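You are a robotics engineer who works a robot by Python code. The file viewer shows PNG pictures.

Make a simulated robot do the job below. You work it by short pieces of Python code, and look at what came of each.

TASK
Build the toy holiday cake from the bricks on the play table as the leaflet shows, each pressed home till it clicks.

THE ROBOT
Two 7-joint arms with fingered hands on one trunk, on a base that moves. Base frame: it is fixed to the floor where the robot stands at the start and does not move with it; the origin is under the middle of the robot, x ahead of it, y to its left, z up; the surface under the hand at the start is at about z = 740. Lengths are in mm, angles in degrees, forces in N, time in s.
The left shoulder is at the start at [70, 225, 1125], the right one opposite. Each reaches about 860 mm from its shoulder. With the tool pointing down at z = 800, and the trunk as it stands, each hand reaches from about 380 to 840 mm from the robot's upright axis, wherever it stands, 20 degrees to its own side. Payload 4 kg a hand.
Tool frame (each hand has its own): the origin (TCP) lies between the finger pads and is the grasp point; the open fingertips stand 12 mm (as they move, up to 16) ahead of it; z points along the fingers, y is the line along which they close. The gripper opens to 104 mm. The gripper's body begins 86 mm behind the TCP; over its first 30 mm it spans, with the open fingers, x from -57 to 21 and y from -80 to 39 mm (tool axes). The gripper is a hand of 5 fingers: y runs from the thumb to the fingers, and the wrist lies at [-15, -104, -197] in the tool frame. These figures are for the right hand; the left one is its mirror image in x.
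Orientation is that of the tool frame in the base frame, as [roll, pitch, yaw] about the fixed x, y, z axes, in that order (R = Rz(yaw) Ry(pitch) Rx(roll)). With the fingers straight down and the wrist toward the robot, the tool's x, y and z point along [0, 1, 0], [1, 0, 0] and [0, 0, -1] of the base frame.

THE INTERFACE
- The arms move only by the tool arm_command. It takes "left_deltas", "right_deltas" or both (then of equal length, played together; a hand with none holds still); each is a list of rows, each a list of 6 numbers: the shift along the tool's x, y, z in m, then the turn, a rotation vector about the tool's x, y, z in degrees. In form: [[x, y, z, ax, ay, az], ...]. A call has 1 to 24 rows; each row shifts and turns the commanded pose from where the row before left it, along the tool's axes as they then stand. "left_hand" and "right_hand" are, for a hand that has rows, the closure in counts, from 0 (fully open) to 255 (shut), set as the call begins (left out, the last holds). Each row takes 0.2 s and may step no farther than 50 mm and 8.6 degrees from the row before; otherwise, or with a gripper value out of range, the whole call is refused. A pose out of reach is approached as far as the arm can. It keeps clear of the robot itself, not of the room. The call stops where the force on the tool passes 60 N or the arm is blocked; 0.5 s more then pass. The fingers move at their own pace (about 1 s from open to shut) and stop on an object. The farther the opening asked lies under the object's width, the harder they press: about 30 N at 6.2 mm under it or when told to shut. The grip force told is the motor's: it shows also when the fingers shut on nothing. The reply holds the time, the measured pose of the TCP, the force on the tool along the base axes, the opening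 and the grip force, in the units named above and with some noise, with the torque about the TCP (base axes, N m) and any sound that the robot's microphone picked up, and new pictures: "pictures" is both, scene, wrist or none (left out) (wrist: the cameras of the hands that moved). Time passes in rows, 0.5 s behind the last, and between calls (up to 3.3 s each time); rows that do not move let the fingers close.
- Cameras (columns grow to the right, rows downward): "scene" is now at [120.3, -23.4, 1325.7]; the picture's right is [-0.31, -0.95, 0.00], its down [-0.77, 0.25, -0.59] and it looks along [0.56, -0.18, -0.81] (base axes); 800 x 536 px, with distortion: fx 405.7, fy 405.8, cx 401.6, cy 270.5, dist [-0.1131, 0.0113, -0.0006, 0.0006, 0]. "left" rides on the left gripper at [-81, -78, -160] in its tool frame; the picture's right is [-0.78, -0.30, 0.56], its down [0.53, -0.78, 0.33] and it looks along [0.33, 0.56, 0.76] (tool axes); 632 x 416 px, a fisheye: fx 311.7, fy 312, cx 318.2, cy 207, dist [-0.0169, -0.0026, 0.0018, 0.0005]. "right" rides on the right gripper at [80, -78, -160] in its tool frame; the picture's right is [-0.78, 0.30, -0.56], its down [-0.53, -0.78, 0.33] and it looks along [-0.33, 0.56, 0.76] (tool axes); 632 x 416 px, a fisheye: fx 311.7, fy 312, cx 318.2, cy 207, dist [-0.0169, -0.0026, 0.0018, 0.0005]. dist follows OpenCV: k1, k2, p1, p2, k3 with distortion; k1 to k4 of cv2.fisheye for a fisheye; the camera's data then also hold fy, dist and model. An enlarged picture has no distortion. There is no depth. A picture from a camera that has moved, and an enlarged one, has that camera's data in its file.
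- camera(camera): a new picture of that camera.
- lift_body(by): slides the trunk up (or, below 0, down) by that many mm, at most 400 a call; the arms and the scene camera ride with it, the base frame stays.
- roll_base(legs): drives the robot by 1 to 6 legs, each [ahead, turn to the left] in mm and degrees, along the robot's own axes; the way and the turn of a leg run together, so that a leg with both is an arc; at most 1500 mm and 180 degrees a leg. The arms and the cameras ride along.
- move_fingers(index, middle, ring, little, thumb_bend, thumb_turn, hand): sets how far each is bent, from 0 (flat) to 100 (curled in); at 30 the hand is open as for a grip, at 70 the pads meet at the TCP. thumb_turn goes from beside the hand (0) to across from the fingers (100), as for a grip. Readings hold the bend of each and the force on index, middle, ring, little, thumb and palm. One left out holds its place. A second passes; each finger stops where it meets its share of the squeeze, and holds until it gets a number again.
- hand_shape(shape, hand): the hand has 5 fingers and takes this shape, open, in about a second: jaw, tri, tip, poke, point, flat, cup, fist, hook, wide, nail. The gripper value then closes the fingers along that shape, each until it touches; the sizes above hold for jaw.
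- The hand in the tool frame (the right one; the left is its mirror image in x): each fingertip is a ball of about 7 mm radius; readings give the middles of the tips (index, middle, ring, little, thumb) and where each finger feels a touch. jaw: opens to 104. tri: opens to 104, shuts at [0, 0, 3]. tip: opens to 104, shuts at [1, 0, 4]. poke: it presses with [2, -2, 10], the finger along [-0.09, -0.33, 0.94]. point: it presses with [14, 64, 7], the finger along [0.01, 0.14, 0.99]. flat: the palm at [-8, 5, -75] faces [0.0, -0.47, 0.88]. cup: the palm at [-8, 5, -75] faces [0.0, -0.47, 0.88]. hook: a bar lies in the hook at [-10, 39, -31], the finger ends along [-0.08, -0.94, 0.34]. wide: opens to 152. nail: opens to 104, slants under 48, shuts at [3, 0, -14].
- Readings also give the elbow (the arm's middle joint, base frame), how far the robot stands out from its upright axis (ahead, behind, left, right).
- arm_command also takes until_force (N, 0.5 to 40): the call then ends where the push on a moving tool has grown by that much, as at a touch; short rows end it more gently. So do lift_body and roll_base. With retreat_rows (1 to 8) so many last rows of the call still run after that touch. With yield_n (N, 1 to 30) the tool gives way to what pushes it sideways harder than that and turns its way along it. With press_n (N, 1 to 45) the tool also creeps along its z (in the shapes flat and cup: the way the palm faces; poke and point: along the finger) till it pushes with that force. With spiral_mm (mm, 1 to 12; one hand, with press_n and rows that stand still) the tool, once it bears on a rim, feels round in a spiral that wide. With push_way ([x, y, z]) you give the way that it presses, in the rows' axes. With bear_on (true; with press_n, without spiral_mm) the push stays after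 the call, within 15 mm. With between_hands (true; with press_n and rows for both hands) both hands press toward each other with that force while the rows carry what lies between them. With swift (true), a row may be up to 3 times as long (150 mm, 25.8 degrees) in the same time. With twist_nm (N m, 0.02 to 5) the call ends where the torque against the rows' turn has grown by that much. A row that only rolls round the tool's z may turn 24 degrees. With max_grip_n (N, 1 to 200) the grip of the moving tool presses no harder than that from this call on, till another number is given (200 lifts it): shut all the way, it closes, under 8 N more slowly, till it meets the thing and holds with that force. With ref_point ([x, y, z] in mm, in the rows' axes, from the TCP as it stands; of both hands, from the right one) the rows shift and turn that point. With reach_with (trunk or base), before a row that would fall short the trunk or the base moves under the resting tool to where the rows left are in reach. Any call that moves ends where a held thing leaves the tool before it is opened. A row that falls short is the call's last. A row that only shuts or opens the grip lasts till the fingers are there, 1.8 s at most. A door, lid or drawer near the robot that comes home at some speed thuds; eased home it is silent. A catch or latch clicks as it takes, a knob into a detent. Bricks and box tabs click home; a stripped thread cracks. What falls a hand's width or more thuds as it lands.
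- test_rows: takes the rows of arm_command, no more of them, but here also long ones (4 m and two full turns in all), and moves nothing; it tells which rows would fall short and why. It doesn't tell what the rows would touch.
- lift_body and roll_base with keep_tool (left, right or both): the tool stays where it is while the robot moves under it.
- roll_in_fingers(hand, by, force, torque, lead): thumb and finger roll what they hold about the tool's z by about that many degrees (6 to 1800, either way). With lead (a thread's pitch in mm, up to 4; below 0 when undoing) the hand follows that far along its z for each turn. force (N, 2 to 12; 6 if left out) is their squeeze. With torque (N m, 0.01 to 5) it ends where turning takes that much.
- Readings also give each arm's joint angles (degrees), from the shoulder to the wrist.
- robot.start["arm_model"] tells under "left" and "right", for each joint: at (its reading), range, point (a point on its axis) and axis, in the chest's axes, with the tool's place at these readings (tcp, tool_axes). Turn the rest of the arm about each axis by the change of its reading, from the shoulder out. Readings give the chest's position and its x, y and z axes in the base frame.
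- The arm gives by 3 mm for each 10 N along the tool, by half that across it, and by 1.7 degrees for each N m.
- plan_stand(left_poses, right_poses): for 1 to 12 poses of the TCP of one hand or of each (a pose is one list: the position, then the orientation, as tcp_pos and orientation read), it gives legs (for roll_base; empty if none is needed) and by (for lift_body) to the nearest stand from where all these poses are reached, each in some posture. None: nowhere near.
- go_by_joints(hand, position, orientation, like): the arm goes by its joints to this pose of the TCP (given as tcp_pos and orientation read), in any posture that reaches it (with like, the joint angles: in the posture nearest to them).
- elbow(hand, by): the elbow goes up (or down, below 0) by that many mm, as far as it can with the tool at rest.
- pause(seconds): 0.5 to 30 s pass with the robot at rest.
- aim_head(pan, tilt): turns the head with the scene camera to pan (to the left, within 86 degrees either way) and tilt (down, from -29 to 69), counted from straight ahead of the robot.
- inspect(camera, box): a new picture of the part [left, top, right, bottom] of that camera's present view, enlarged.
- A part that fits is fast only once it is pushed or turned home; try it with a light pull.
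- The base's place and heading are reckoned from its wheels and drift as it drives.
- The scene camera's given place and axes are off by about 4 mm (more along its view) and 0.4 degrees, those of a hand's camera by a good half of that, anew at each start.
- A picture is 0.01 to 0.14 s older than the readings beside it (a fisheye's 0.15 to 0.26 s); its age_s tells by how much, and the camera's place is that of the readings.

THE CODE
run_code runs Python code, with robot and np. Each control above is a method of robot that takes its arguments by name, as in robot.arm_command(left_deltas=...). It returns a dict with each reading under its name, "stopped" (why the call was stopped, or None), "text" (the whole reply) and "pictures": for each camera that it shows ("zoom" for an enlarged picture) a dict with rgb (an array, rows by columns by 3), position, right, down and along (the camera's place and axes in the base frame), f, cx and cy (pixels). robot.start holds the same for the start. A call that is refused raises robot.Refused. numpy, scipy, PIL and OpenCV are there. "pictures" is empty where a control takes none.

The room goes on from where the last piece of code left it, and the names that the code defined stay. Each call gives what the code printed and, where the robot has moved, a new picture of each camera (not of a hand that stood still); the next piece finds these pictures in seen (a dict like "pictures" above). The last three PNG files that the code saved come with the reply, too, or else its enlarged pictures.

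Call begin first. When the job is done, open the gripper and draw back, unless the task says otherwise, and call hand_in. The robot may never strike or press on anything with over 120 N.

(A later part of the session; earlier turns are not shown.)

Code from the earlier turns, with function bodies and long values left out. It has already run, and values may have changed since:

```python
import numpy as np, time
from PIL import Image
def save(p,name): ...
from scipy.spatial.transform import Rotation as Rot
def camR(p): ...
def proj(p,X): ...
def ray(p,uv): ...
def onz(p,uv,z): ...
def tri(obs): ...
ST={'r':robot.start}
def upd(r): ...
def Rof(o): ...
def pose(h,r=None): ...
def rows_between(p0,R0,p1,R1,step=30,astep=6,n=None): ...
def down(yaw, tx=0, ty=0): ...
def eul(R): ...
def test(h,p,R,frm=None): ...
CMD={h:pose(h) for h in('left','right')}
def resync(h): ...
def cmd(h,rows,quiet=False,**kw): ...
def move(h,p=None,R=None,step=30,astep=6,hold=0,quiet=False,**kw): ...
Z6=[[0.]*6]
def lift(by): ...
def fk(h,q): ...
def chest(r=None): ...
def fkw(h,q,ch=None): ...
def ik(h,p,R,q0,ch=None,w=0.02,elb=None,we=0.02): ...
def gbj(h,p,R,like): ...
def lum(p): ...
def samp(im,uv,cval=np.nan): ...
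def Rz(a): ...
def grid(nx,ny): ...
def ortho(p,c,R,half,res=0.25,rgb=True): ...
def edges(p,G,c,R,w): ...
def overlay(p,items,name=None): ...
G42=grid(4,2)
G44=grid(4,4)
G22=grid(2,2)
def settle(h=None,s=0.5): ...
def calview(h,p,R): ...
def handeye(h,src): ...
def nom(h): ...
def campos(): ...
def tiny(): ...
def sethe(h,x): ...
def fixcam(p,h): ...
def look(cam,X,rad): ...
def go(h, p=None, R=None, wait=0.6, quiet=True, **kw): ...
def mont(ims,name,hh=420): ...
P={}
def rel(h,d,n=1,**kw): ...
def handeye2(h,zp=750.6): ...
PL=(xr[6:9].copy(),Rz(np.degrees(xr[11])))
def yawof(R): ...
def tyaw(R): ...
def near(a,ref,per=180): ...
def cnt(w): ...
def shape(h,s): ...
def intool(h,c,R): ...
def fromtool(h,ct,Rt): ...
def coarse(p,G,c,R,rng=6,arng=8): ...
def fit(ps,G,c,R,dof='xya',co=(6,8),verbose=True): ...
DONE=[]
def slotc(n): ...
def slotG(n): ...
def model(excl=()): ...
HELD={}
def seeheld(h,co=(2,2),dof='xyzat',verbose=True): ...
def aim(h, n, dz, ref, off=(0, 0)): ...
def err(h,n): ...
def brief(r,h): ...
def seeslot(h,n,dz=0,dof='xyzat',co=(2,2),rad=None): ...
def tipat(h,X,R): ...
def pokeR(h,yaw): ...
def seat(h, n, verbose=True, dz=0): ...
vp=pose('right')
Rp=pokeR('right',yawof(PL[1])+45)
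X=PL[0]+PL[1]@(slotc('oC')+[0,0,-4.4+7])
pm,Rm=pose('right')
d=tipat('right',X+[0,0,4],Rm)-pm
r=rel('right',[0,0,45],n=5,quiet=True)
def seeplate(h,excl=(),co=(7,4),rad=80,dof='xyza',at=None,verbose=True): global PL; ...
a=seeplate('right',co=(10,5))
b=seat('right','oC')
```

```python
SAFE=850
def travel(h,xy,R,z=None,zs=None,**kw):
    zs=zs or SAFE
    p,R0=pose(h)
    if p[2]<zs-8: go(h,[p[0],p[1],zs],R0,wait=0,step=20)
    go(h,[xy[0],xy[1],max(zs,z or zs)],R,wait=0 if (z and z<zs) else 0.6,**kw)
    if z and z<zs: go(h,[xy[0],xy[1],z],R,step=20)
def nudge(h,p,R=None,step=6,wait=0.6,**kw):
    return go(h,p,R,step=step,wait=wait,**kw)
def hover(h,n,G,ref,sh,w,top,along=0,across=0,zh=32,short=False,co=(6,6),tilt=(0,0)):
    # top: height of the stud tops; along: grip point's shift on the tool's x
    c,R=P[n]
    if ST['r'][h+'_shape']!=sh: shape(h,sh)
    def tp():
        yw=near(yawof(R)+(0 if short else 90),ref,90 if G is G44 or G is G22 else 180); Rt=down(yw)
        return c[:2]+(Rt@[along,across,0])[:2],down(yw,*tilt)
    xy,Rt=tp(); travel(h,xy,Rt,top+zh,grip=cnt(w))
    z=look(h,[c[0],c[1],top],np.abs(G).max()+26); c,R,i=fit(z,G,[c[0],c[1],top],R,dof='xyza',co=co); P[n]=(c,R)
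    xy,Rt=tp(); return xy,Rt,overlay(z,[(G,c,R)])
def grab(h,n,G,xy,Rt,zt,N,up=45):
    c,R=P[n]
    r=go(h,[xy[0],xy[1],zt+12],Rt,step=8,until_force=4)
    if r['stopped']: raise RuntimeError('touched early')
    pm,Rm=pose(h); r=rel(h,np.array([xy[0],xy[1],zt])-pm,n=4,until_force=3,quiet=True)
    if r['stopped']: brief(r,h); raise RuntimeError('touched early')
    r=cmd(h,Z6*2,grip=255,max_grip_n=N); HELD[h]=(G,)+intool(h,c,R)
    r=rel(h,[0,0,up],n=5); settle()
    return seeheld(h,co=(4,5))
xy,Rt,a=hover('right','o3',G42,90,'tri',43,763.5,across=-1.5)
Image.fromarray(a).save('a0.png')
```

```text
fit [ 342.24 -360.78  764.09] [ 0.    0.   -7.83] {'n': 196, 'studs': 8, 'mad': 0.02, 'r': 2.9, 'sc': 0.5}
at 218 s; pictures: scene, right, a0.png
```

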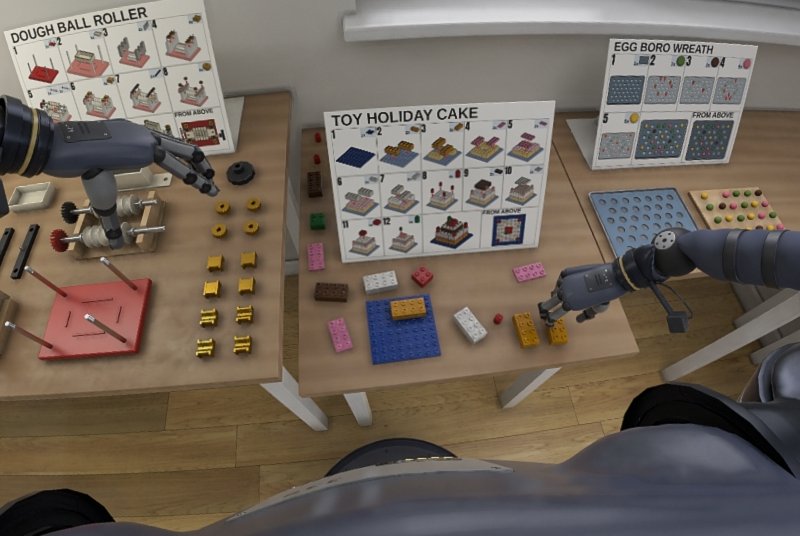

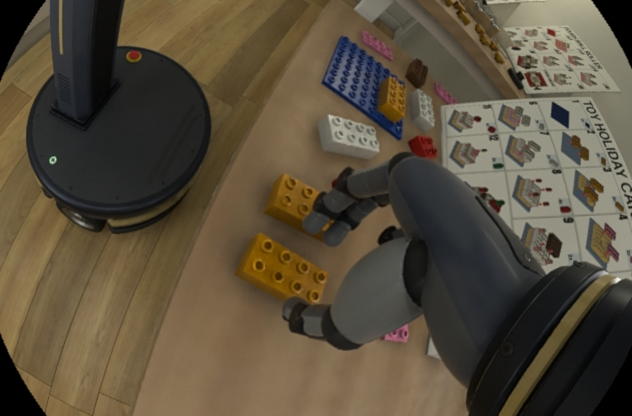

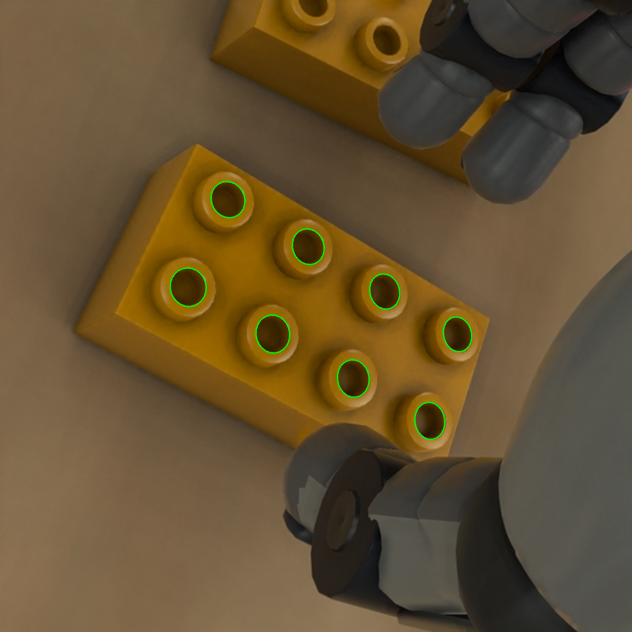

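```python
a=grab('right','o3',G42,xy,Rt,759.3,28)
def fine(h,n,dz,ref,tol=0.45,tries=4,rad=80):
    # relative moves by what the camera sees
    for k in range(tries):
        a=seeplate(h,[n],verbose=(k==0),rad=rad); b=seeheld(h,verbose=False); e=err(h,n)
        if np.hypot(e[0],e[1])<tol and abs(e[3])<0.5 and np.abs(e[4:]).max()<1.2 and abs(e[2]-dz)<2: break
        if k==tries-1: break
        p,R=aim(h,n,dz,ref); go(h,p,R,step=8)
    return a,b,e
def bring(h,n,ref,dz=8):
    p,R=aim(h,n,30,ref); travel(h,p[:2],R,p[2],zs=max(SAFE,p[2]))
    return fine(h,n,dz,ref)
a,b,e=bring('right','oA',0)
r=rel('right',[0,0,-10],n=10,until_force=5); settle()
a=seeplate('right',['oA']); b=seeheld('right'); err('right','oA')
mont([a,b],'a0.png',500)
```

```text
r t=222.6 p=[341.9, -362.0, 758.7] F=[0.4, 0.4, 0.3] w=22.3 gf=27.9 ff=[12.9, 13.0, 0.0, 0.0, 25.7, 0.0] {'right_mean force': [-0.22, 0.08, 0.11], 'right_touch': [[7.4, 15.9, 4.0], [-8.7, 14.7, 3.9], None, None, [0.4, -16.3, 3.1]]}
r t=224.0 p=[340.0, -360.4, 803.9] F=[0.4, 0.4, 0.2] w=22.0 gf=27.0 ff=[12.8, 13.8, 0.1, 0.0, 26.5, 0.0] {'right_touch': [[7.5, 14.4, 3.6], [-8.7, 14.1, 4.9], None, None, [-0.2, -17.3, 3.5]]}
held in tool [ 0.26 -1.71 -4.75] rpy [-0.36 -0.7  -9.45] (6, 0.02)
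plate [398.02 -70.12 751.3 ] yaw -2.31 moved [ 0.74 -0.53 -0.12] 26 0.04
oA off xyz [ 1.89  0.87 29.82] yaw -0.21 lean [0.52 0.7 ]
oA off xyz [-1.55 -0.65  7.98] yaw 0.31 lean [-0.1  -0.19]
oA off xyz [-0.27 -0.63  7.72] yaw -0.24 lean [ 0.36 -0.11]
oA off xyz [-0.04 -0.56  7.68] yaw 3.09 lean [ 0.14 -0.33]
r t=236.5 p=[366.1, -52.8, 770.4] F=[0.3, 0.1, -0.1] w=20.8 gf=27.9 ff=[16.0, 11.8, 0.0, 0.1, 27.7, 0.1] STOP=stopped in row 7 (right hand): the force on the tool changed by as much as was asked; the  {'right_touch': [[9.7, 14.0, 3.2], [-9.6, 13.9, 4.0], None, None, [0.7, -18.5, 2.5]]}
plate [396.79 -70.19 751.31] yaw -2.35 moved [-0.37 -0.29  0.27] 24 0.04
held in tool [ 1.36 -2.04 -4.34] rpy [  0.63  -0.44 -91.33] (6, 0.02)
oA off xyz [-1.51  1.37  4.22] yaw 1.02 lean [-0.63  0.43]
at 237 s; pictures: scene, right, a0.png
```

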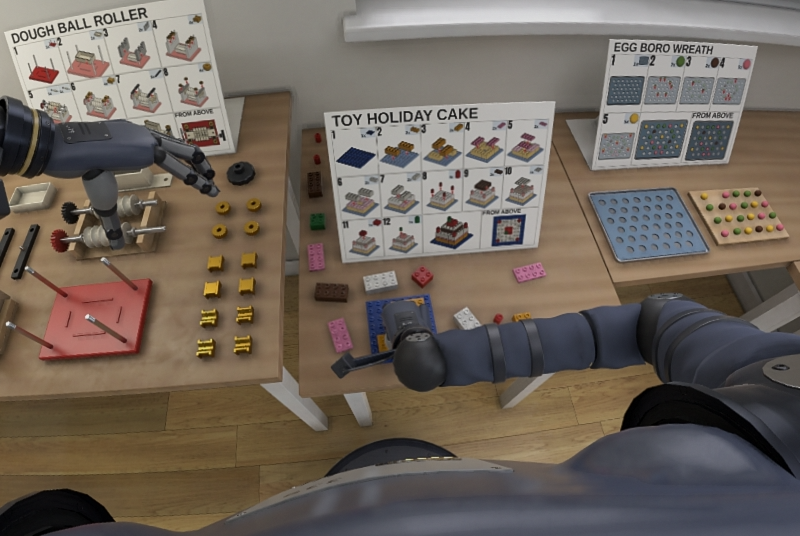

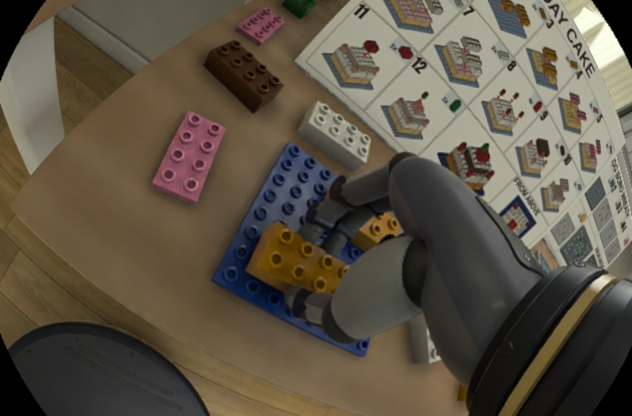

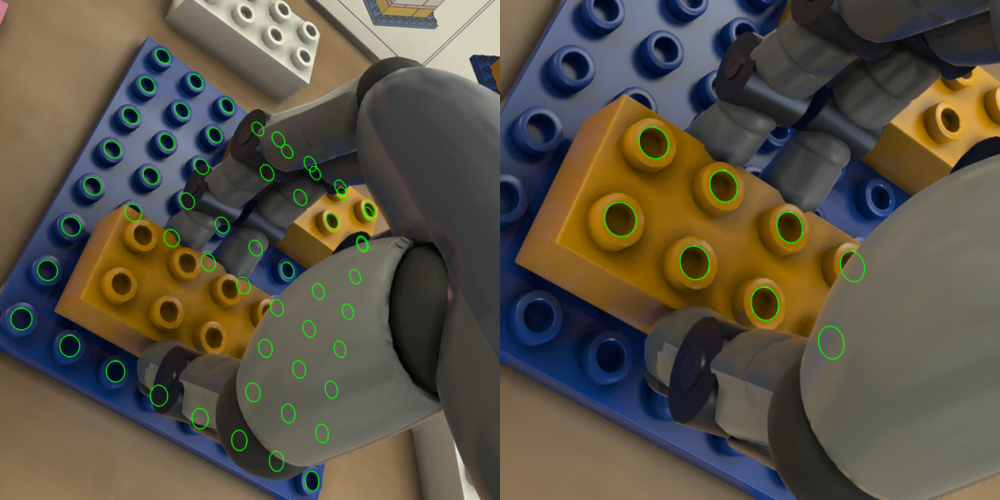

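```python
r=rel('right',[0,0,2],n=1,max_grip_n=20); settle(s=1.5)
a,b,e=fine('right','oA',5.5,0,tol=0.6)
r=rel('right',[0,0,-8],n=8,until_force=6); settle()
a=seeplate('right',['oA']); b=seeheld('right'); err('right','oA')
mont([a,b],'a0.png',400)
```

```text
r t=237.7 p=[365.3, -54.4, 771.9] F=[-0.5, -0.9, -0.7] w=21.1 gf=20.9 ff=[12.3, 9.4, 0.0, 0.1, 21.5, 0.0] {'right_touch': [[6.6, 13.9, 3.8], [-7.7, 12.6, 4.4], None, None, [3.1, -17.9, 3.5]]}
plate [396.26 -70.94 751.91] yaw -2.35 moved [-0.53 -0.75  0.6 ] 23 0.05
oA off xyz [-1.69 -0.1   5.22] yaw 1.50 lean [-0.6  -0.42]
oA off xyz [ 0.5  -0.39  5.12] yaw -0.26 lean [-0.08 -0.13]
oA off xyz [-0.33  1.05  6.12] yaw -0.89 lean [-0.21 -0.26]
oA off xyz [-0.43  0.33  5.75] yaw 0.13 lean [-0.34 -0.23]
r t=244.2 p=[369.7, -53.3, 770.2] F=[0.6, 0.4, 1.4] w=22.4 gf=20.0 ff=[9.2, 10.0, 0.1, 0.0, 19.4, 0.0] STOP=stopped in row 6 (right hand): the force on the tool changed by as much as was asked; the  {'right_touch': [[8.1, 14.1, 4.2], [-8.4, 14.4, 4.3], None, None, [0.0, -18.0, 2.4]]}
plate [396.49 -70.32 750.59] yaw -2.27 moved [-1.29 -0.57 -0.57] 24 0.05
held in tool [ 0.56 -1.8  -4.21] rpy [ -0.5   -0.32 -91.42] (6, 0.02)
oA off xyz [ 1.36 -0.39  4.02] yaw 0.85 lean [0.49 0.32]
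at 245 s; pictures: scene, a0.png
```

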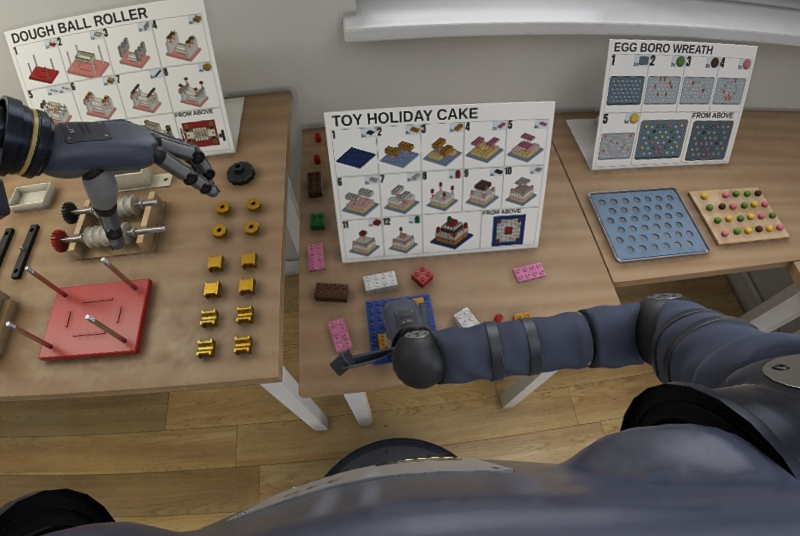

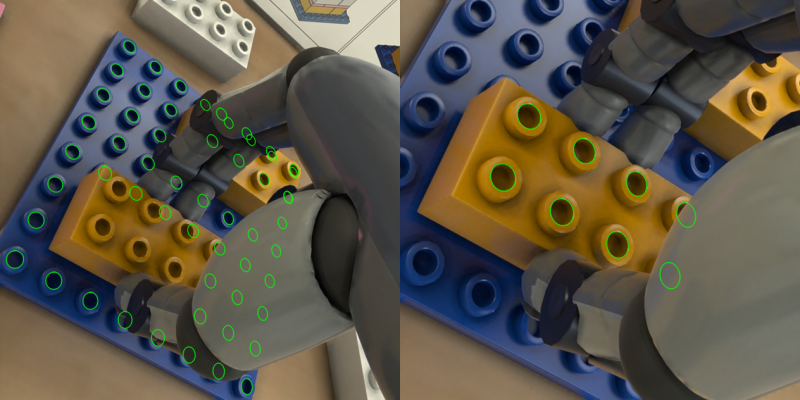

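```python
def slide(h,n,N=4,gain=1.0):
    e=err(h,n); p,R=pose(h); d=R.T@PL[1]@np.array([-e[0],-e[1],0])*gain/1000; rv=R.T@np.array([0,0,-e[3]])*gain
    rows=Z6*2+[[float(v) for v in np.r_[d,rv]/3]]*3+Z6*3
    r=cmd(h,rows,press_n=N); settle()
    a=seeplate(h,[n]); b=seeheld(h); return a,b,err(h,n)
a,b,e=slide('right','oA')
tiny()
```

```text
oA off xyz [ 1.36 -0.39  4.02] yaw 0.85 lean [0.49 0.32]
r t=246.5 p=[368.0, -53.9, 769.0] F=[0.1, -0.6, 5.0] w=22.4 gf=20.2 ff=[9.9, 10.2, 0.1, 0.0, 19.0, 0.0] {'right_mean force': [1.12, -0.55, 4.12], 'right_touch': [[8.5, 14.4, 3.8], [-8.0, 13.6, 4.6], None, None, [-1.0, -17.6, 3.4]]}
plate [397.6  -70.44 750.96] yaw -2.14 moved [ 1.11 -0.12  0.37] 22 0.05
held in tool [ 0.58 -1.59 -4.29] rpy [ -0.32  -0.38 -92.28] (6, 0.02)
oA off xyz [ 0.19 -0.02  3.13] yaw -0.14 lean [0.32 0.38]
at 247 s; pictures: scene, t.png
```

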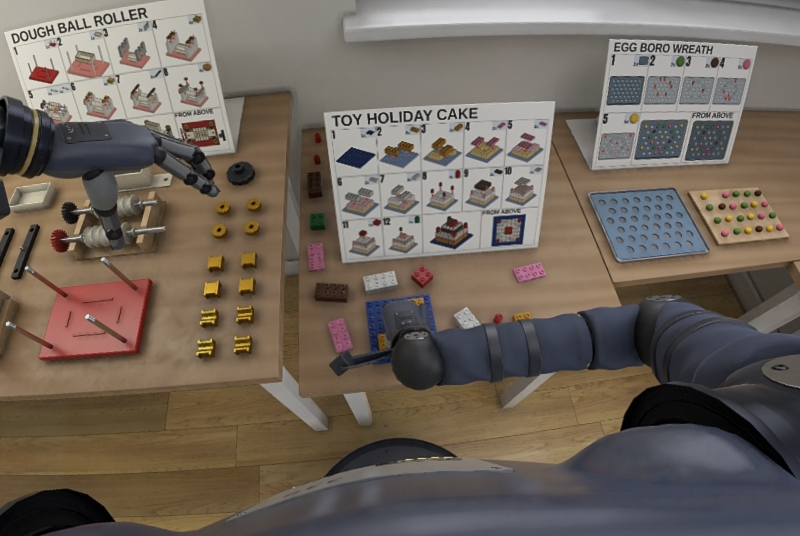

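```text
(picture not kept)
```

```python
r=cmd('right',Z6*10,press_n=22); settle()
a=seeplate('right',['oA']); b=seeheld('right',co=(4,3)); err('right','oA')
mont([a,b],'a0.png',400)
```

```text
r t=249.2 p=[367.9, -53.1, 763.2] F=[-1.9, -2.3, 22.5] w=24.2 gf=20.2 ff=[10.7, 11.2, 0.0, 0.0, 22.7, 0.0] {'right_mean force': [-0.55, -2.57, 18.03], 'right_touch': [[7.6, 13.6, 3.6], [-8.5, 14.0, 4.0], None, None, [0.3, -18.1, 3.0]], 'heard': 'click'}
plate [397.12 -69.99 750.04] yaw -2.21 moved [-0.48  0.45 -0.92] 21 0.05
held in tool [ 0.19 -2.02 -5.86] rpy [ -0.06  -0.24 -92.3 ] (6, 0.02)
oA off xyz [ 0.09 -0.08 -0.2 ] yaw -0.08 lean [0.06 0.24]
at 250 s; pictures: scene, right, a0.png
```

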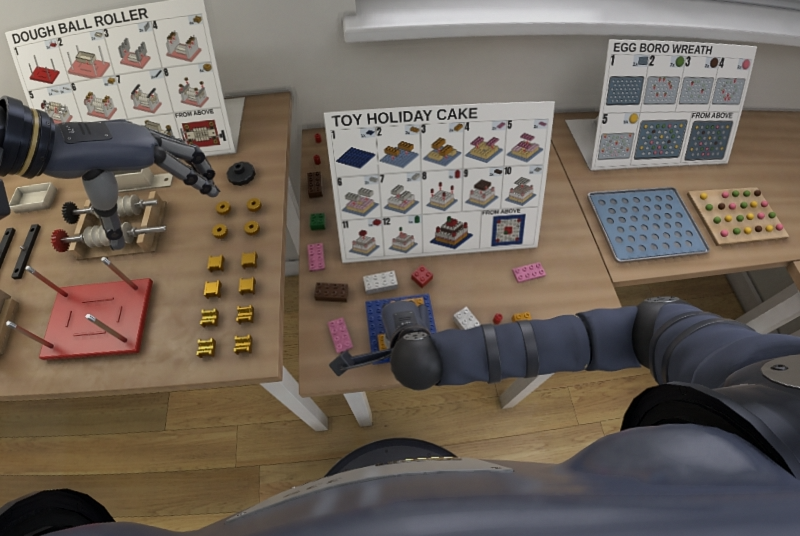

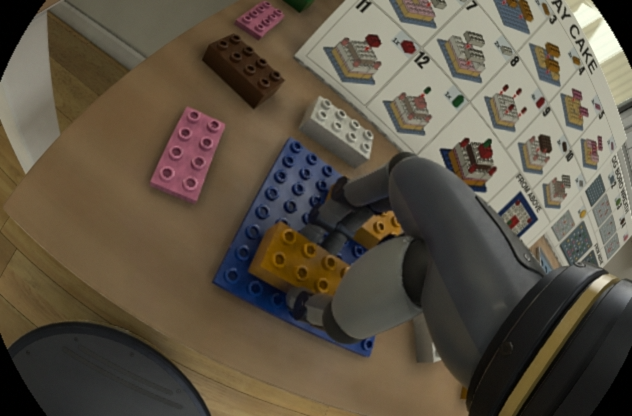

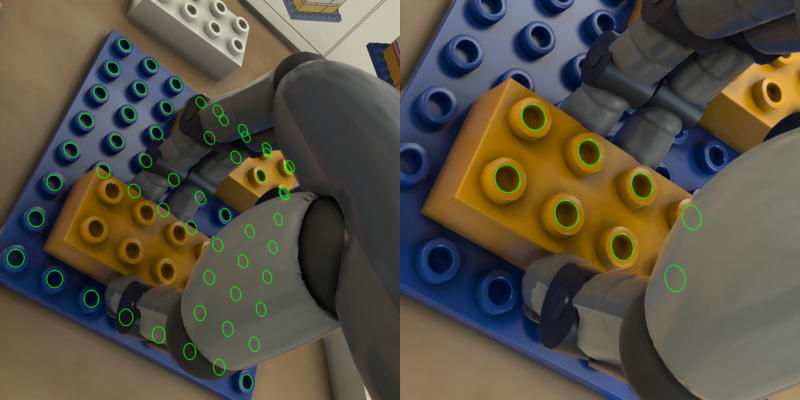

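```python
def release(h,w,up=40):
    r=cmd(h,Z6*2,grip=cnt(w),quiet=True); r=rel(h,[0,0,up],n=5,quiet=True); HELD.pop(h,None); settle()
    if r['stopped'] or 'heard' in r: brief(r,h)
release('right',41)
a=seeplate('right',['oA']); b=seat('right','oA'); DONE.append('oA')
xy,Rt,a=hover('right','o2',G42,90,'tip',43,763.5,along=-11)
mont([a,b],'a0.png',400)
```

```text
plate [399.19 -69.47 750.52] yaw -2.27 moved [2.07 0.52 0.48] 32 0.03
oA seat [ 0.08 -0.05 -0.24] yaw 0.01 lean [-0.01  0.07] (8, 0.02) (24, 0.05)
fit [ 348.35 -300.65  764.35] [ 0.    0.   -0.99] {'n': 196, 'studs': 8, 'mad': 0.02, 'r': 2.9, 'sc': 0.5}
at 262 s; pictures: scene, right, a0.png
```

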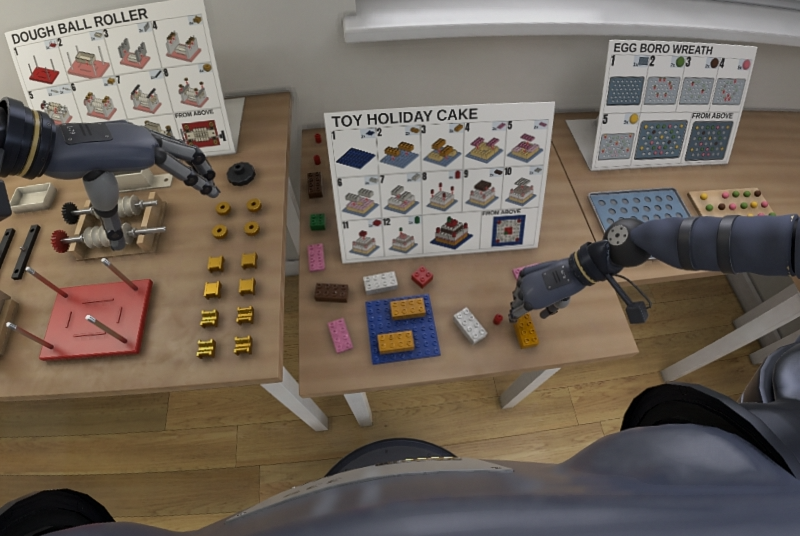

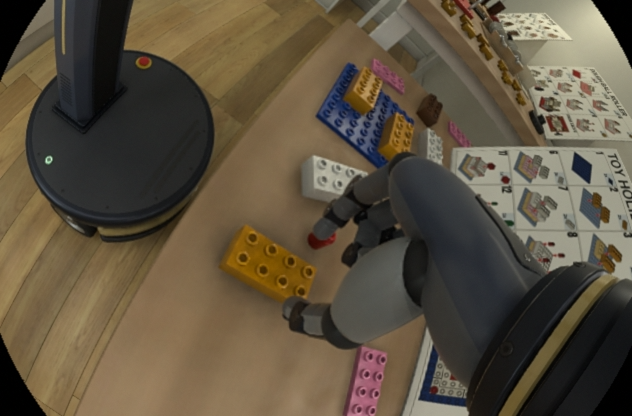

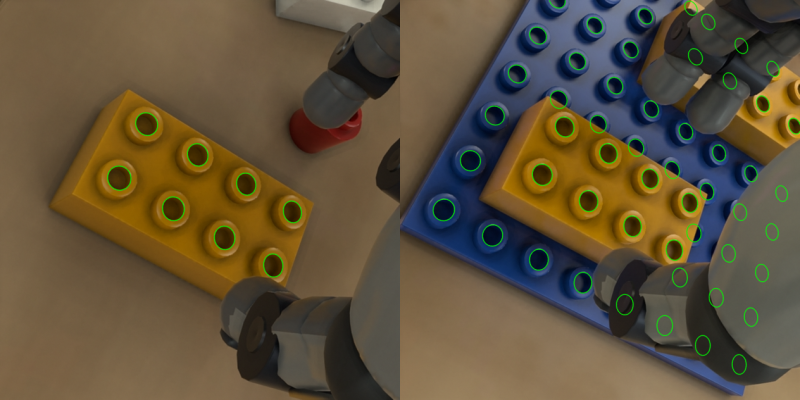

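```python
a=grab('right','o2',G42,xy,Rt,759.3,20)
def fine(h,n,dz,ref,tol=0.7,tries=4,rad=80,off=(0,0)):
    for k in range(tries):
        a=seeplate(h,[n],verbose=(k==0),rad=rad); b=seeheld(h,verbose=False); e=err(h,n)
        if np.hypot(e[0]-off[0],e[1]-off[1])<tol and abs(e[3])<0.8 and np.abs(e[4:]).max()<1.2 and abs(e[2]-dz)<2: break
        if k==tries-1: break
        p,R=aim(h,n,dz,ref,off); go(h,p,R,step=8)
    return a,b,e
def bring(h,n,ref,dz=8,off=(0,0),hi=35):
    p,R=aim(h,n,hi,ref,off); travel(h,p[:2],R,p[2],zs=max(SAFE,p[2]))
    return fine(h,n,dz,ref,off=off)
a2,b,e=bring('right','oB',90,dz=27,off=(-1.8,-1.8))
mont([a,a2,b],'a0.png',400)
```

```text
r t=266.0 p=[358.7, -300.8, 759.9] F=[0.0, 0.7, -0.1] w=26.1 gf=20.0 ff=[18.1, 0.0, 0.0, 0.0, 18.0, 0.1] {'right_mean force': [0.27, -0.09, 0.1], 'right_touch': [[1.5, 14.9, 3.8], None, None, None, [0.2, -17.5, 2.9]]}
r t=267.4 p=[358.5, -304.0, 804.9] F=[-0.4, -0.2, 0.4] w=25.7 gf=19.9 ff=[18.9, 0.1, 0.0, 0.1, 18.9, 0.0] {'right_touch': [[4.3, 15.2, 4.1], None, None, None, [3.1, -16.8, 2.8]]}
held in tool [14.32 -0.83 -4.81] rpy [-0.86  2.55  0.63] (8, 0.02)
plate [397.99 -69.2  749.88] yaw -2.21 moved [-1.19  0.28 -0.63] 31 0.04
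oB off xyz [-2.18  0.82 31.77] yaw -3.02 lean [ 0.42 -0.12]
oB off xyz [-1.8  -0.82 27.35] yaw 0.12 lean [ 0.12 -0.06]
oB off xyz [-1.93 -1.89 26.13] yaw 0.10 lean [ 0.12 -0.02]
at 275 s; pictures: scene, right, a0.png
```

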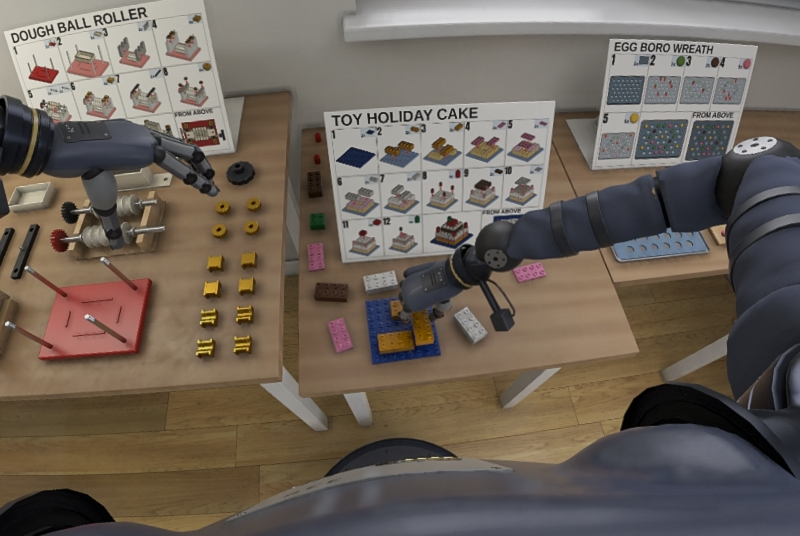

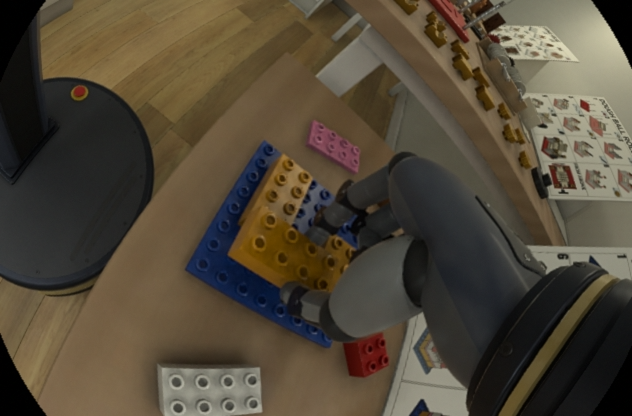

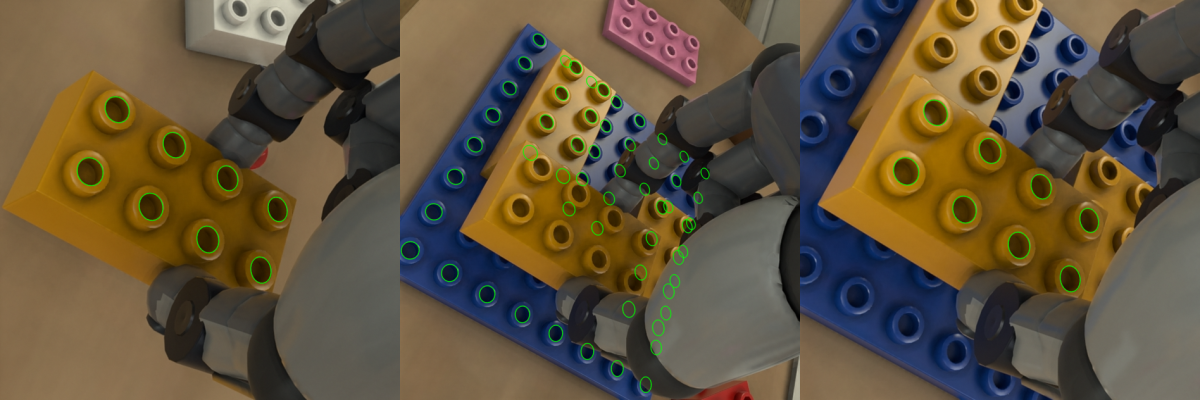

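```python
def tipsPL(h):
    pm,Rm=pose(h); t=(np.array(ST['r'][h+'_fingertips'])@Rm.T+pm-PL[0])@PL[1]; print('index',t[0],'thumb',t[4]); return t
tipsPL('right')
a,b,e=fine('right','oB',24,90,off=(-1.1,-1.6),tol=0.6); tipsPL('right')
r=rel('right',[0,0,-24],n=16,until_force=3); settle()
a=seeplate('right',['oB']); b=seeheld('right'); err('right','oB'); tipsPL('right')
mont([a,b],'a0.png',400)
```

```text
index [ -6.46 -14.22  36.21] thumb [ -7.03 -54.67  37.63]
plate [398.12 -70.13 750.38] yaw -2.22 moved [ 0.01 -0.01  0.02] 31 0.05
oB off xyz [-1.95 -1.89 26.13] yaw 0.11 lean [ 0.14 -0.03]
oB off xyz [-1.56 -1.94 24.62] yaw 0.11 lean [-0.27  0.02]
index [ -6.04 -14.29  34.76] thumb [ -6.6  -54.74  36.24]
r t=279.9 p=[395.2, -101.3, 771.4] F=[-0.3, 0.5, 0.9] w=25.9 gf=19.8 ff=[19.3, 0.1, 0.0, 0.1, 19.1, 0.0] STOP=stopped in row 16 (right hand): the force on the tool changed by as much as was asked; the {'right_touch': [[4.8, 15.2, 3.4], None, None, None, [5.0, -16.7, 3.3]]}
plate [397.77 -70.29 751.22] yaw -2.25 moved [-0.46  0.15  0.07] 27 0.04
held in tool [14.82 -0.47 -5.11] rpy [ 0.18 -0.09 -2.08] (8, 0.02)
oB off xyz [-0.57 -1.02  4.05] yaw 0.18 lean [-0.09 -0.18]
index [ -5.12 -13.2   14.1 ] thumb [ -5.68 -53.66  15.57]
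at 280 s; pictures: scene, right, a0.png
```

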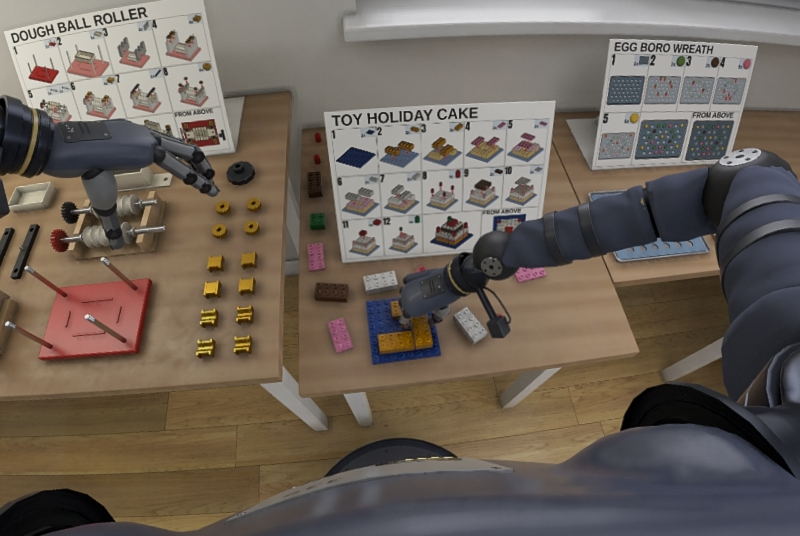

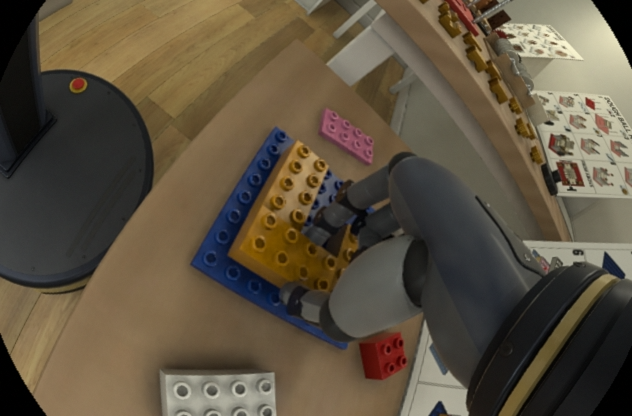

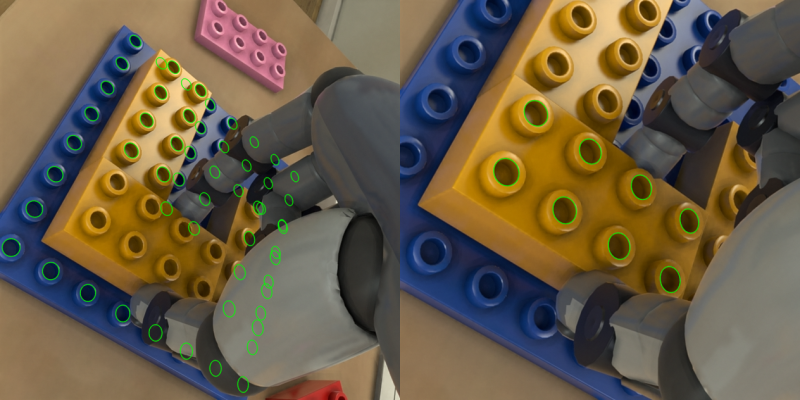

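```python
a,b,e=slide('right','oB')
if e[2]<3.7 and np.hypot(e[0],e[1])<0.6:
    r=cmd('right',Z6*10,press_n=22); settle()
    a=seeplate('right',['oB']); b=seeheld('right',co=(4,3)); err('right','oB')
mont([a,b],'a0.png',400)
```

```text
oB off xyz [-0.57 -1.02  4.05] yaw 0.18 lean [-0.09 -0.18]
r t=282.3 p=[395.4, -102.2, 768.8] F=[-1.1, -0.7, 5.6] w=26.0 gf=19.6 ff=[19.2, 0.0, 0.0, 0.1, 20.1, 0.0] {'right_mean force': [-0.88, -0.32, 3.5], 'right_touch': [[5.6, 15.3, 4.2], None, None, None, [4.8, -17.8, 2.2]]}
plate [397.39 -71.38 750.98] yaw -2.60 moved [-0.38 -1.09 -0.24] 26 0.04
held in tool [14.87 -0.59 -5.63] rpy [-0.08  0.58 -2.61] (8, 0.02)
oB off xyz [ 0.29 -0.    3.42] yaw -0.00 lean [0.58 0.08]
r t=285.0 p=[396.0, -100.2, 762.4] F=[-2.1, -1.0, 23.5] w=25.0 gf=20.0 ff=[24.3, 0.0, 0.1, 0.0, 21.6, 0.1] {'right_mean force': [-2.02, -1.15, 16.81], 'right_touch': [[3.4, 12.8, 4.9], None, None, None, [-10.0, -17.6, 1.6]]}
plate [397.85 -73.78 750.85] yaw 0.28 moved [ 0.46 -2.4  -0.13] 8 0.09
held in tool [14.83  4.2  -5.72] rpy [-1.95  0.25 -4.54] (3, 0.04)
oB off xyz [-1.   10.13 -2.76] yaw -4.83 lean [0.42 1.92]
at 286 s; pictures: scene, right, a0.png
```

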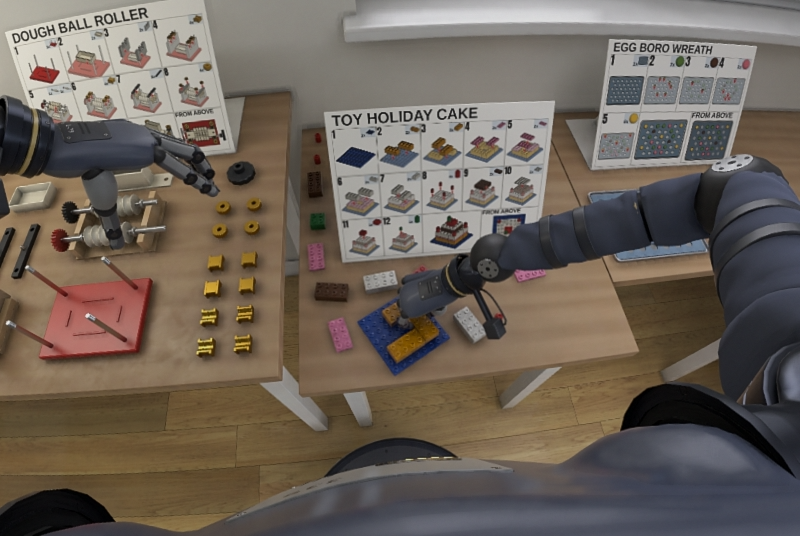

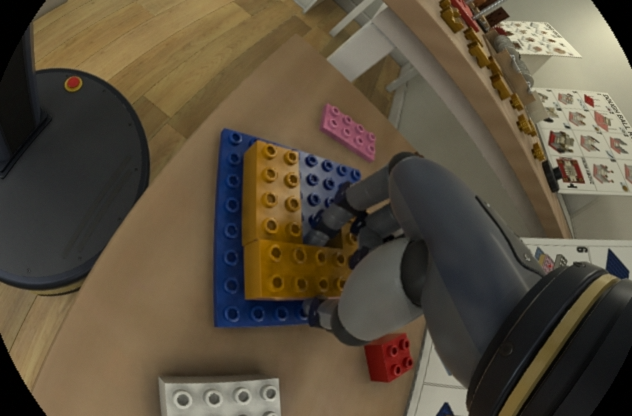

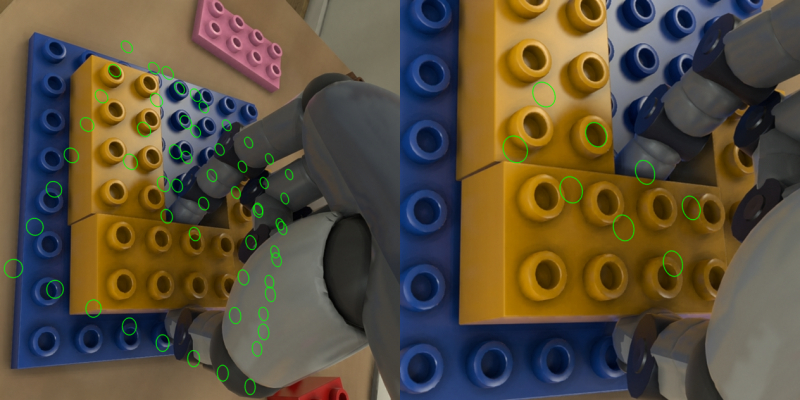

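```python
r=cmd('right',Z6*2,grip=cnt(39)); r=rel('right',[0,0,50],n=8,until_force=5); HELD.pop('right'); settle()
go('right',[425,-60,850],down(80))
z=look('right',[395,-70,760],95); save(z,'a0.png')
G=model(['oB']); c,R,sc=coarse(z,G,[390,-78,750.6],Rz(27),20,12); print(c,yawof(R),sc)
PL=(c,R); a=seeplate('right',['oB']); b=seat('right','oB',dz=1)
mont([a,b],'a0.png',500)
```

```text
r t=288.6 p=[397.4, -100.2, 763.8] F=[0.6, 0.0, 0.0] w=39.3 gf=0.0 ff=[0.0, 0.0, 0.0, 0.1, 0.3, 0.0] {'right_mean force': [0.21, -0.22, 0.34]}
r t=289.5 p=[397.2, -100.6, 763.5] F=[-1.0, -0.1, -0.4] w=39.7 gf=0.0 ff=[0.0, 0.0, 0.1, 0.1, 0.1, 0.1] STOP=stopped in row 2 (right hand): the force on the tool changed by as much as was asked; the 
[391.35 -67.44 750.6 ] 20.999999999999996 0.49117556041264526
plate [391.21 -67.69 750.98] yaw 20.65 moved [-0.14 -0.26  0.38] 56 0.04
oB seat [ 0.76 -0.06  1.61] yaw 0.02 lean [ 1.85 -0.26] (8, 0.03) (35, 0.06)
at 292 s; pictures: scene, right, a0.png
```

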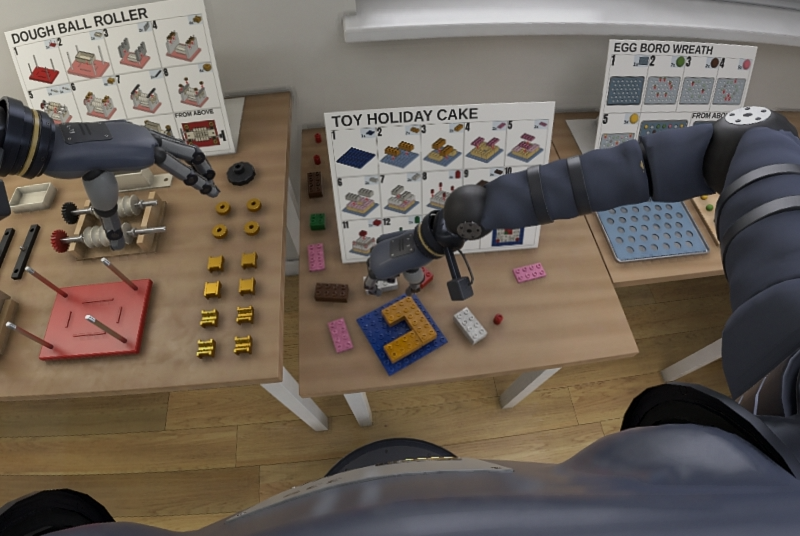

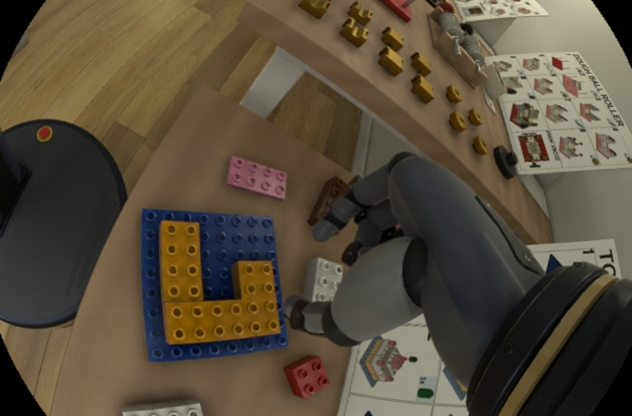

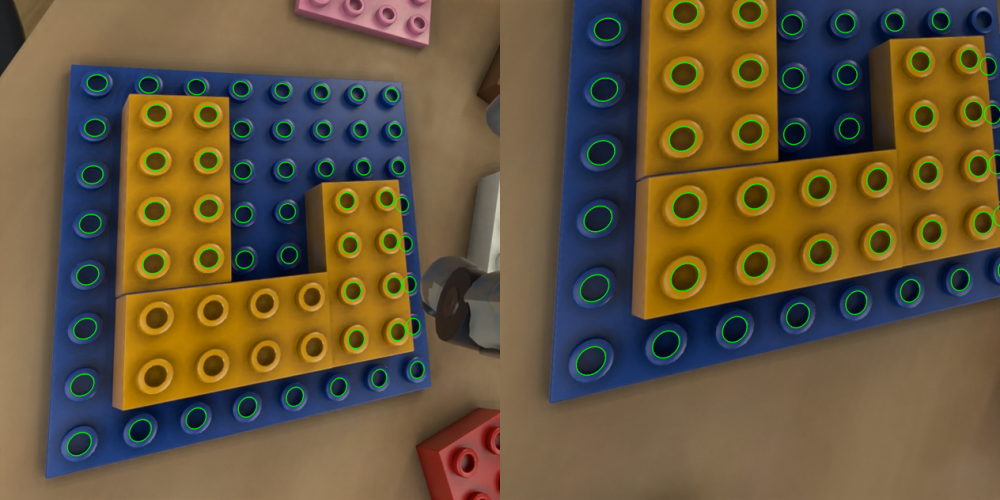

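```python
class Halt(Exception): pass
def chk(r,h):
    if r['stopped']: brief(r,h); raise Halt(r['stopped'])
    return r
def go(h,p=None,R=None,wait=0.6,quiet=True,ok=False,**kw):
    p0,R0=pose(h)
    if p is None: p=p0
    if R is None: R=R0
    p=np.array(p,float); CMD[h]=(p0,R0); r=move(h,p,R,quiet=quiet,**kw)
    if not ok:
        chk(r,h)
        if np.linalg.norm(pose(h)[0]-p)>8 or np.degrees(Rot.from_matrix(pose(h)[1].T@R).magnitude())>4: raise Halt('fell short')
    if wait: settle(s=wait)
    return r
def poke(h,n,pts,yaw,N=24,rows=14,top=None,dzs=1.5):
    if ST['r'][h+'_shape']!='poke': shape(h,'poke'); settle()
    Rp=pokeR(h,yaw); heard=[]
    for k,o in enumerate(pts):
        X=lambda: PL[0]+PL[1]@(slotc(n)+[o[0],o[1],(-4.4+7 if top is None else top)+dzs])
        go(h,tipat(h,X()+[0,0,25],Rp),Rp,step=15)
        seeplate(h,[n] if n not in DONE else [],verbose=False)
        pm,Rm=pose(h); chk(rel(h,tipat(h,X()+[0,0,4],Rm)-pm,n=4,quiet=True),h)
        r=cmd(h,Z6*6,press_n=3,quiet=True); t=tipsPL(h)[0]-slotc(n)
        r=cmd(h,Z6*rows,press_n=N); heard.append(r.get('heard'))
        chk(rel(h,[0,0,10],n=5,quiet=True),h); chk(rel(h,[0,0,28],n=3,quiet=True),h); settle()
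    return heard
poke('right','oB',[(-16,0)],yawof(PL[1])+45)
a=seeplate('right',['oB']); b=seat('right','oB',dz=0.3)
mont([a,b],'a0.png',400)
```

```text
index [-30.5  -31.82  22.08] thumb [-40.97 -44.99  63.18]
r t=302.1 p=[376.2, -112.5, 774.4] F=[-3.9, -5.6, 25.7] w=0.0 gf=0.1 ff=[26.0, 0.1, 0.1, 0.1, 0.1, 0.1] {'right_mean force': [-2.8, -4.0, 21.72], 'right_touch': [[1.2, 3.1, 9.9], None, None, None, None], 'heard': 'click'}
plate [391.28 -67.05 750.76] yaw 22.10 moved [-0.89  2.13  0.14] 38 0.05
oB seat [ 0.12  0.1  -0.12] yaw 0.02 lean [-0.03  0.09] (4, 0.03) (24, 0.05)
at 305 s; pictures: scene, right, a0.png
```

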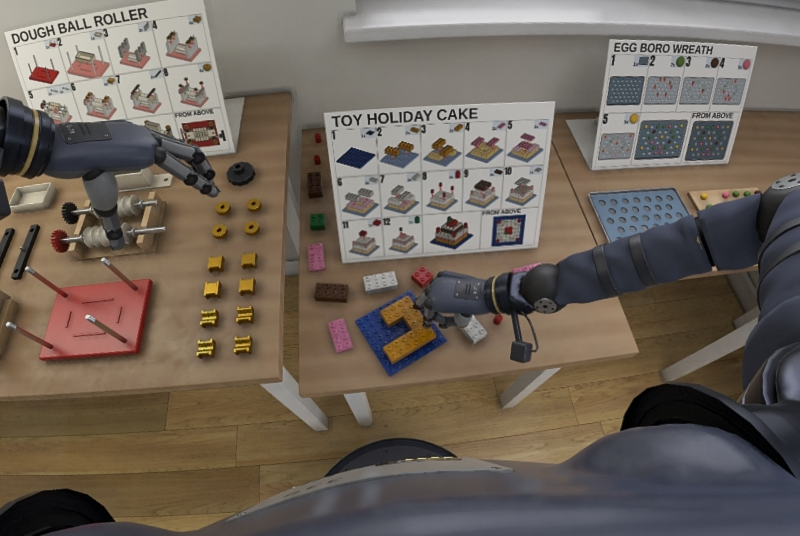

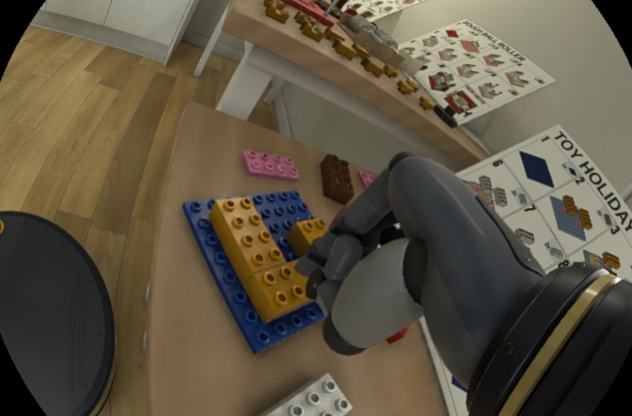

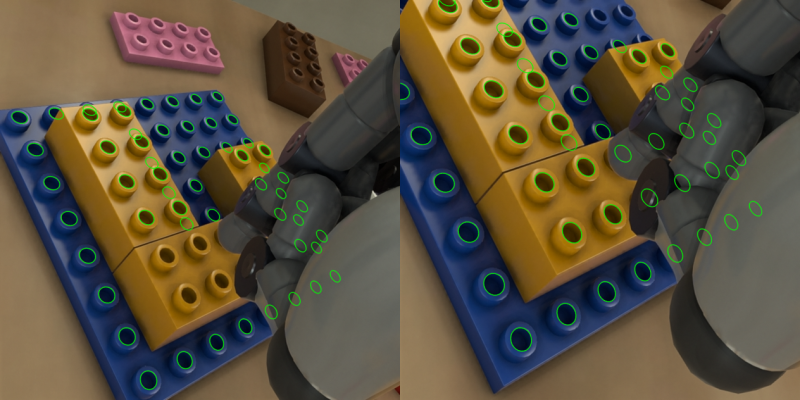

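```python
DONE.append('oB')
def turnplate(h,n,ref,newc,newyaw,w=43,N=10):
    c=PL[0]+PL[1]@slotc(n); yw=near(yawof(PL[1]),ref,90)
    travel(h,c[:2],down(yw),c[2]+35); shape(h,'tri'); cmd(h,Z6,grip=cnt(w),quiet=True); settle()
    seeplate(h); c=PL[0]+PL[1]@slotc(n); Rt=down(near(yawof(PL[1]),ref,90))
    go(h,c+[0,0,10],Rt,step=8,until_force=4); go(h,c+[0,0,-4.2],Rt,step=4,until_force=4)
    cmd(h,Z6*2,grip=255,max_grip_n=N); settle()
    p0,R0=pose(h); rows=[]; da=newyaw-yawof(PL[1]); K=10; pp,RR=p0,R0
    for k in range(1,K+1):
        Q=Rz(da*k/K); pc=PL[0]+np.r_[np.array(newc)-PL[0][:2],0]*k/K
        p=pc+Q@(p0-PL[0]); R=Q@R0; rows+=rows_between(pp,RR,p,R,n=1); pp,RR=p,R
    chk(cmd(h,rows,until_force=8),h); settle()
    release(h,w)
turnplate('right','oA',20,[388,-71],-2.5)
PL=(np.array([388,-71,750.6]),Rz(-2.5)); go('right',[420,-80,850],down(30))
a=seeplate('right',co=(8,6)); mont([a],'a0.png',400)
```

```text
plate [391.44 -66.21 750.61] yaw 22.12 moved [ 0.15  0.84 -0.16] 42 0.05
r t=318.4 p=[354.1, -64.0, 764.8] F=[-0.1, -0.4, 0.5] w=26.8 gf=9.7 ff=[5.6, 3.6, 0.0, 0.0, 9.0, 0.0] {'right_mean force': [0.18, 0.01, -0.21], 'right_touch': [[8.6, 14.1, 3.0], [-9.5, 14.7, 3.0], None, None, [-0.1, -16.5, 2.6]]}
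r t=321.4 p=[355.9, -52.7, 763.4] F=[0.8, 0.6, 2.9] w=25.2 gf=9.9 ff=[6.4, 3.9, 0.0, 0.0, 9.7, 0.0] {'right_touch': [[9.3, 13.4, 3.5], [-8.8, 14.7, 2.8], None, None, [-0.1, -18.4, 2.7]]}
plate [386.89 -67.7  751.25] yaw 0.68 moved [-1.11  3.3   0.65] 61 0.05
at 328 s; pictures: scene, right, a0.png
```

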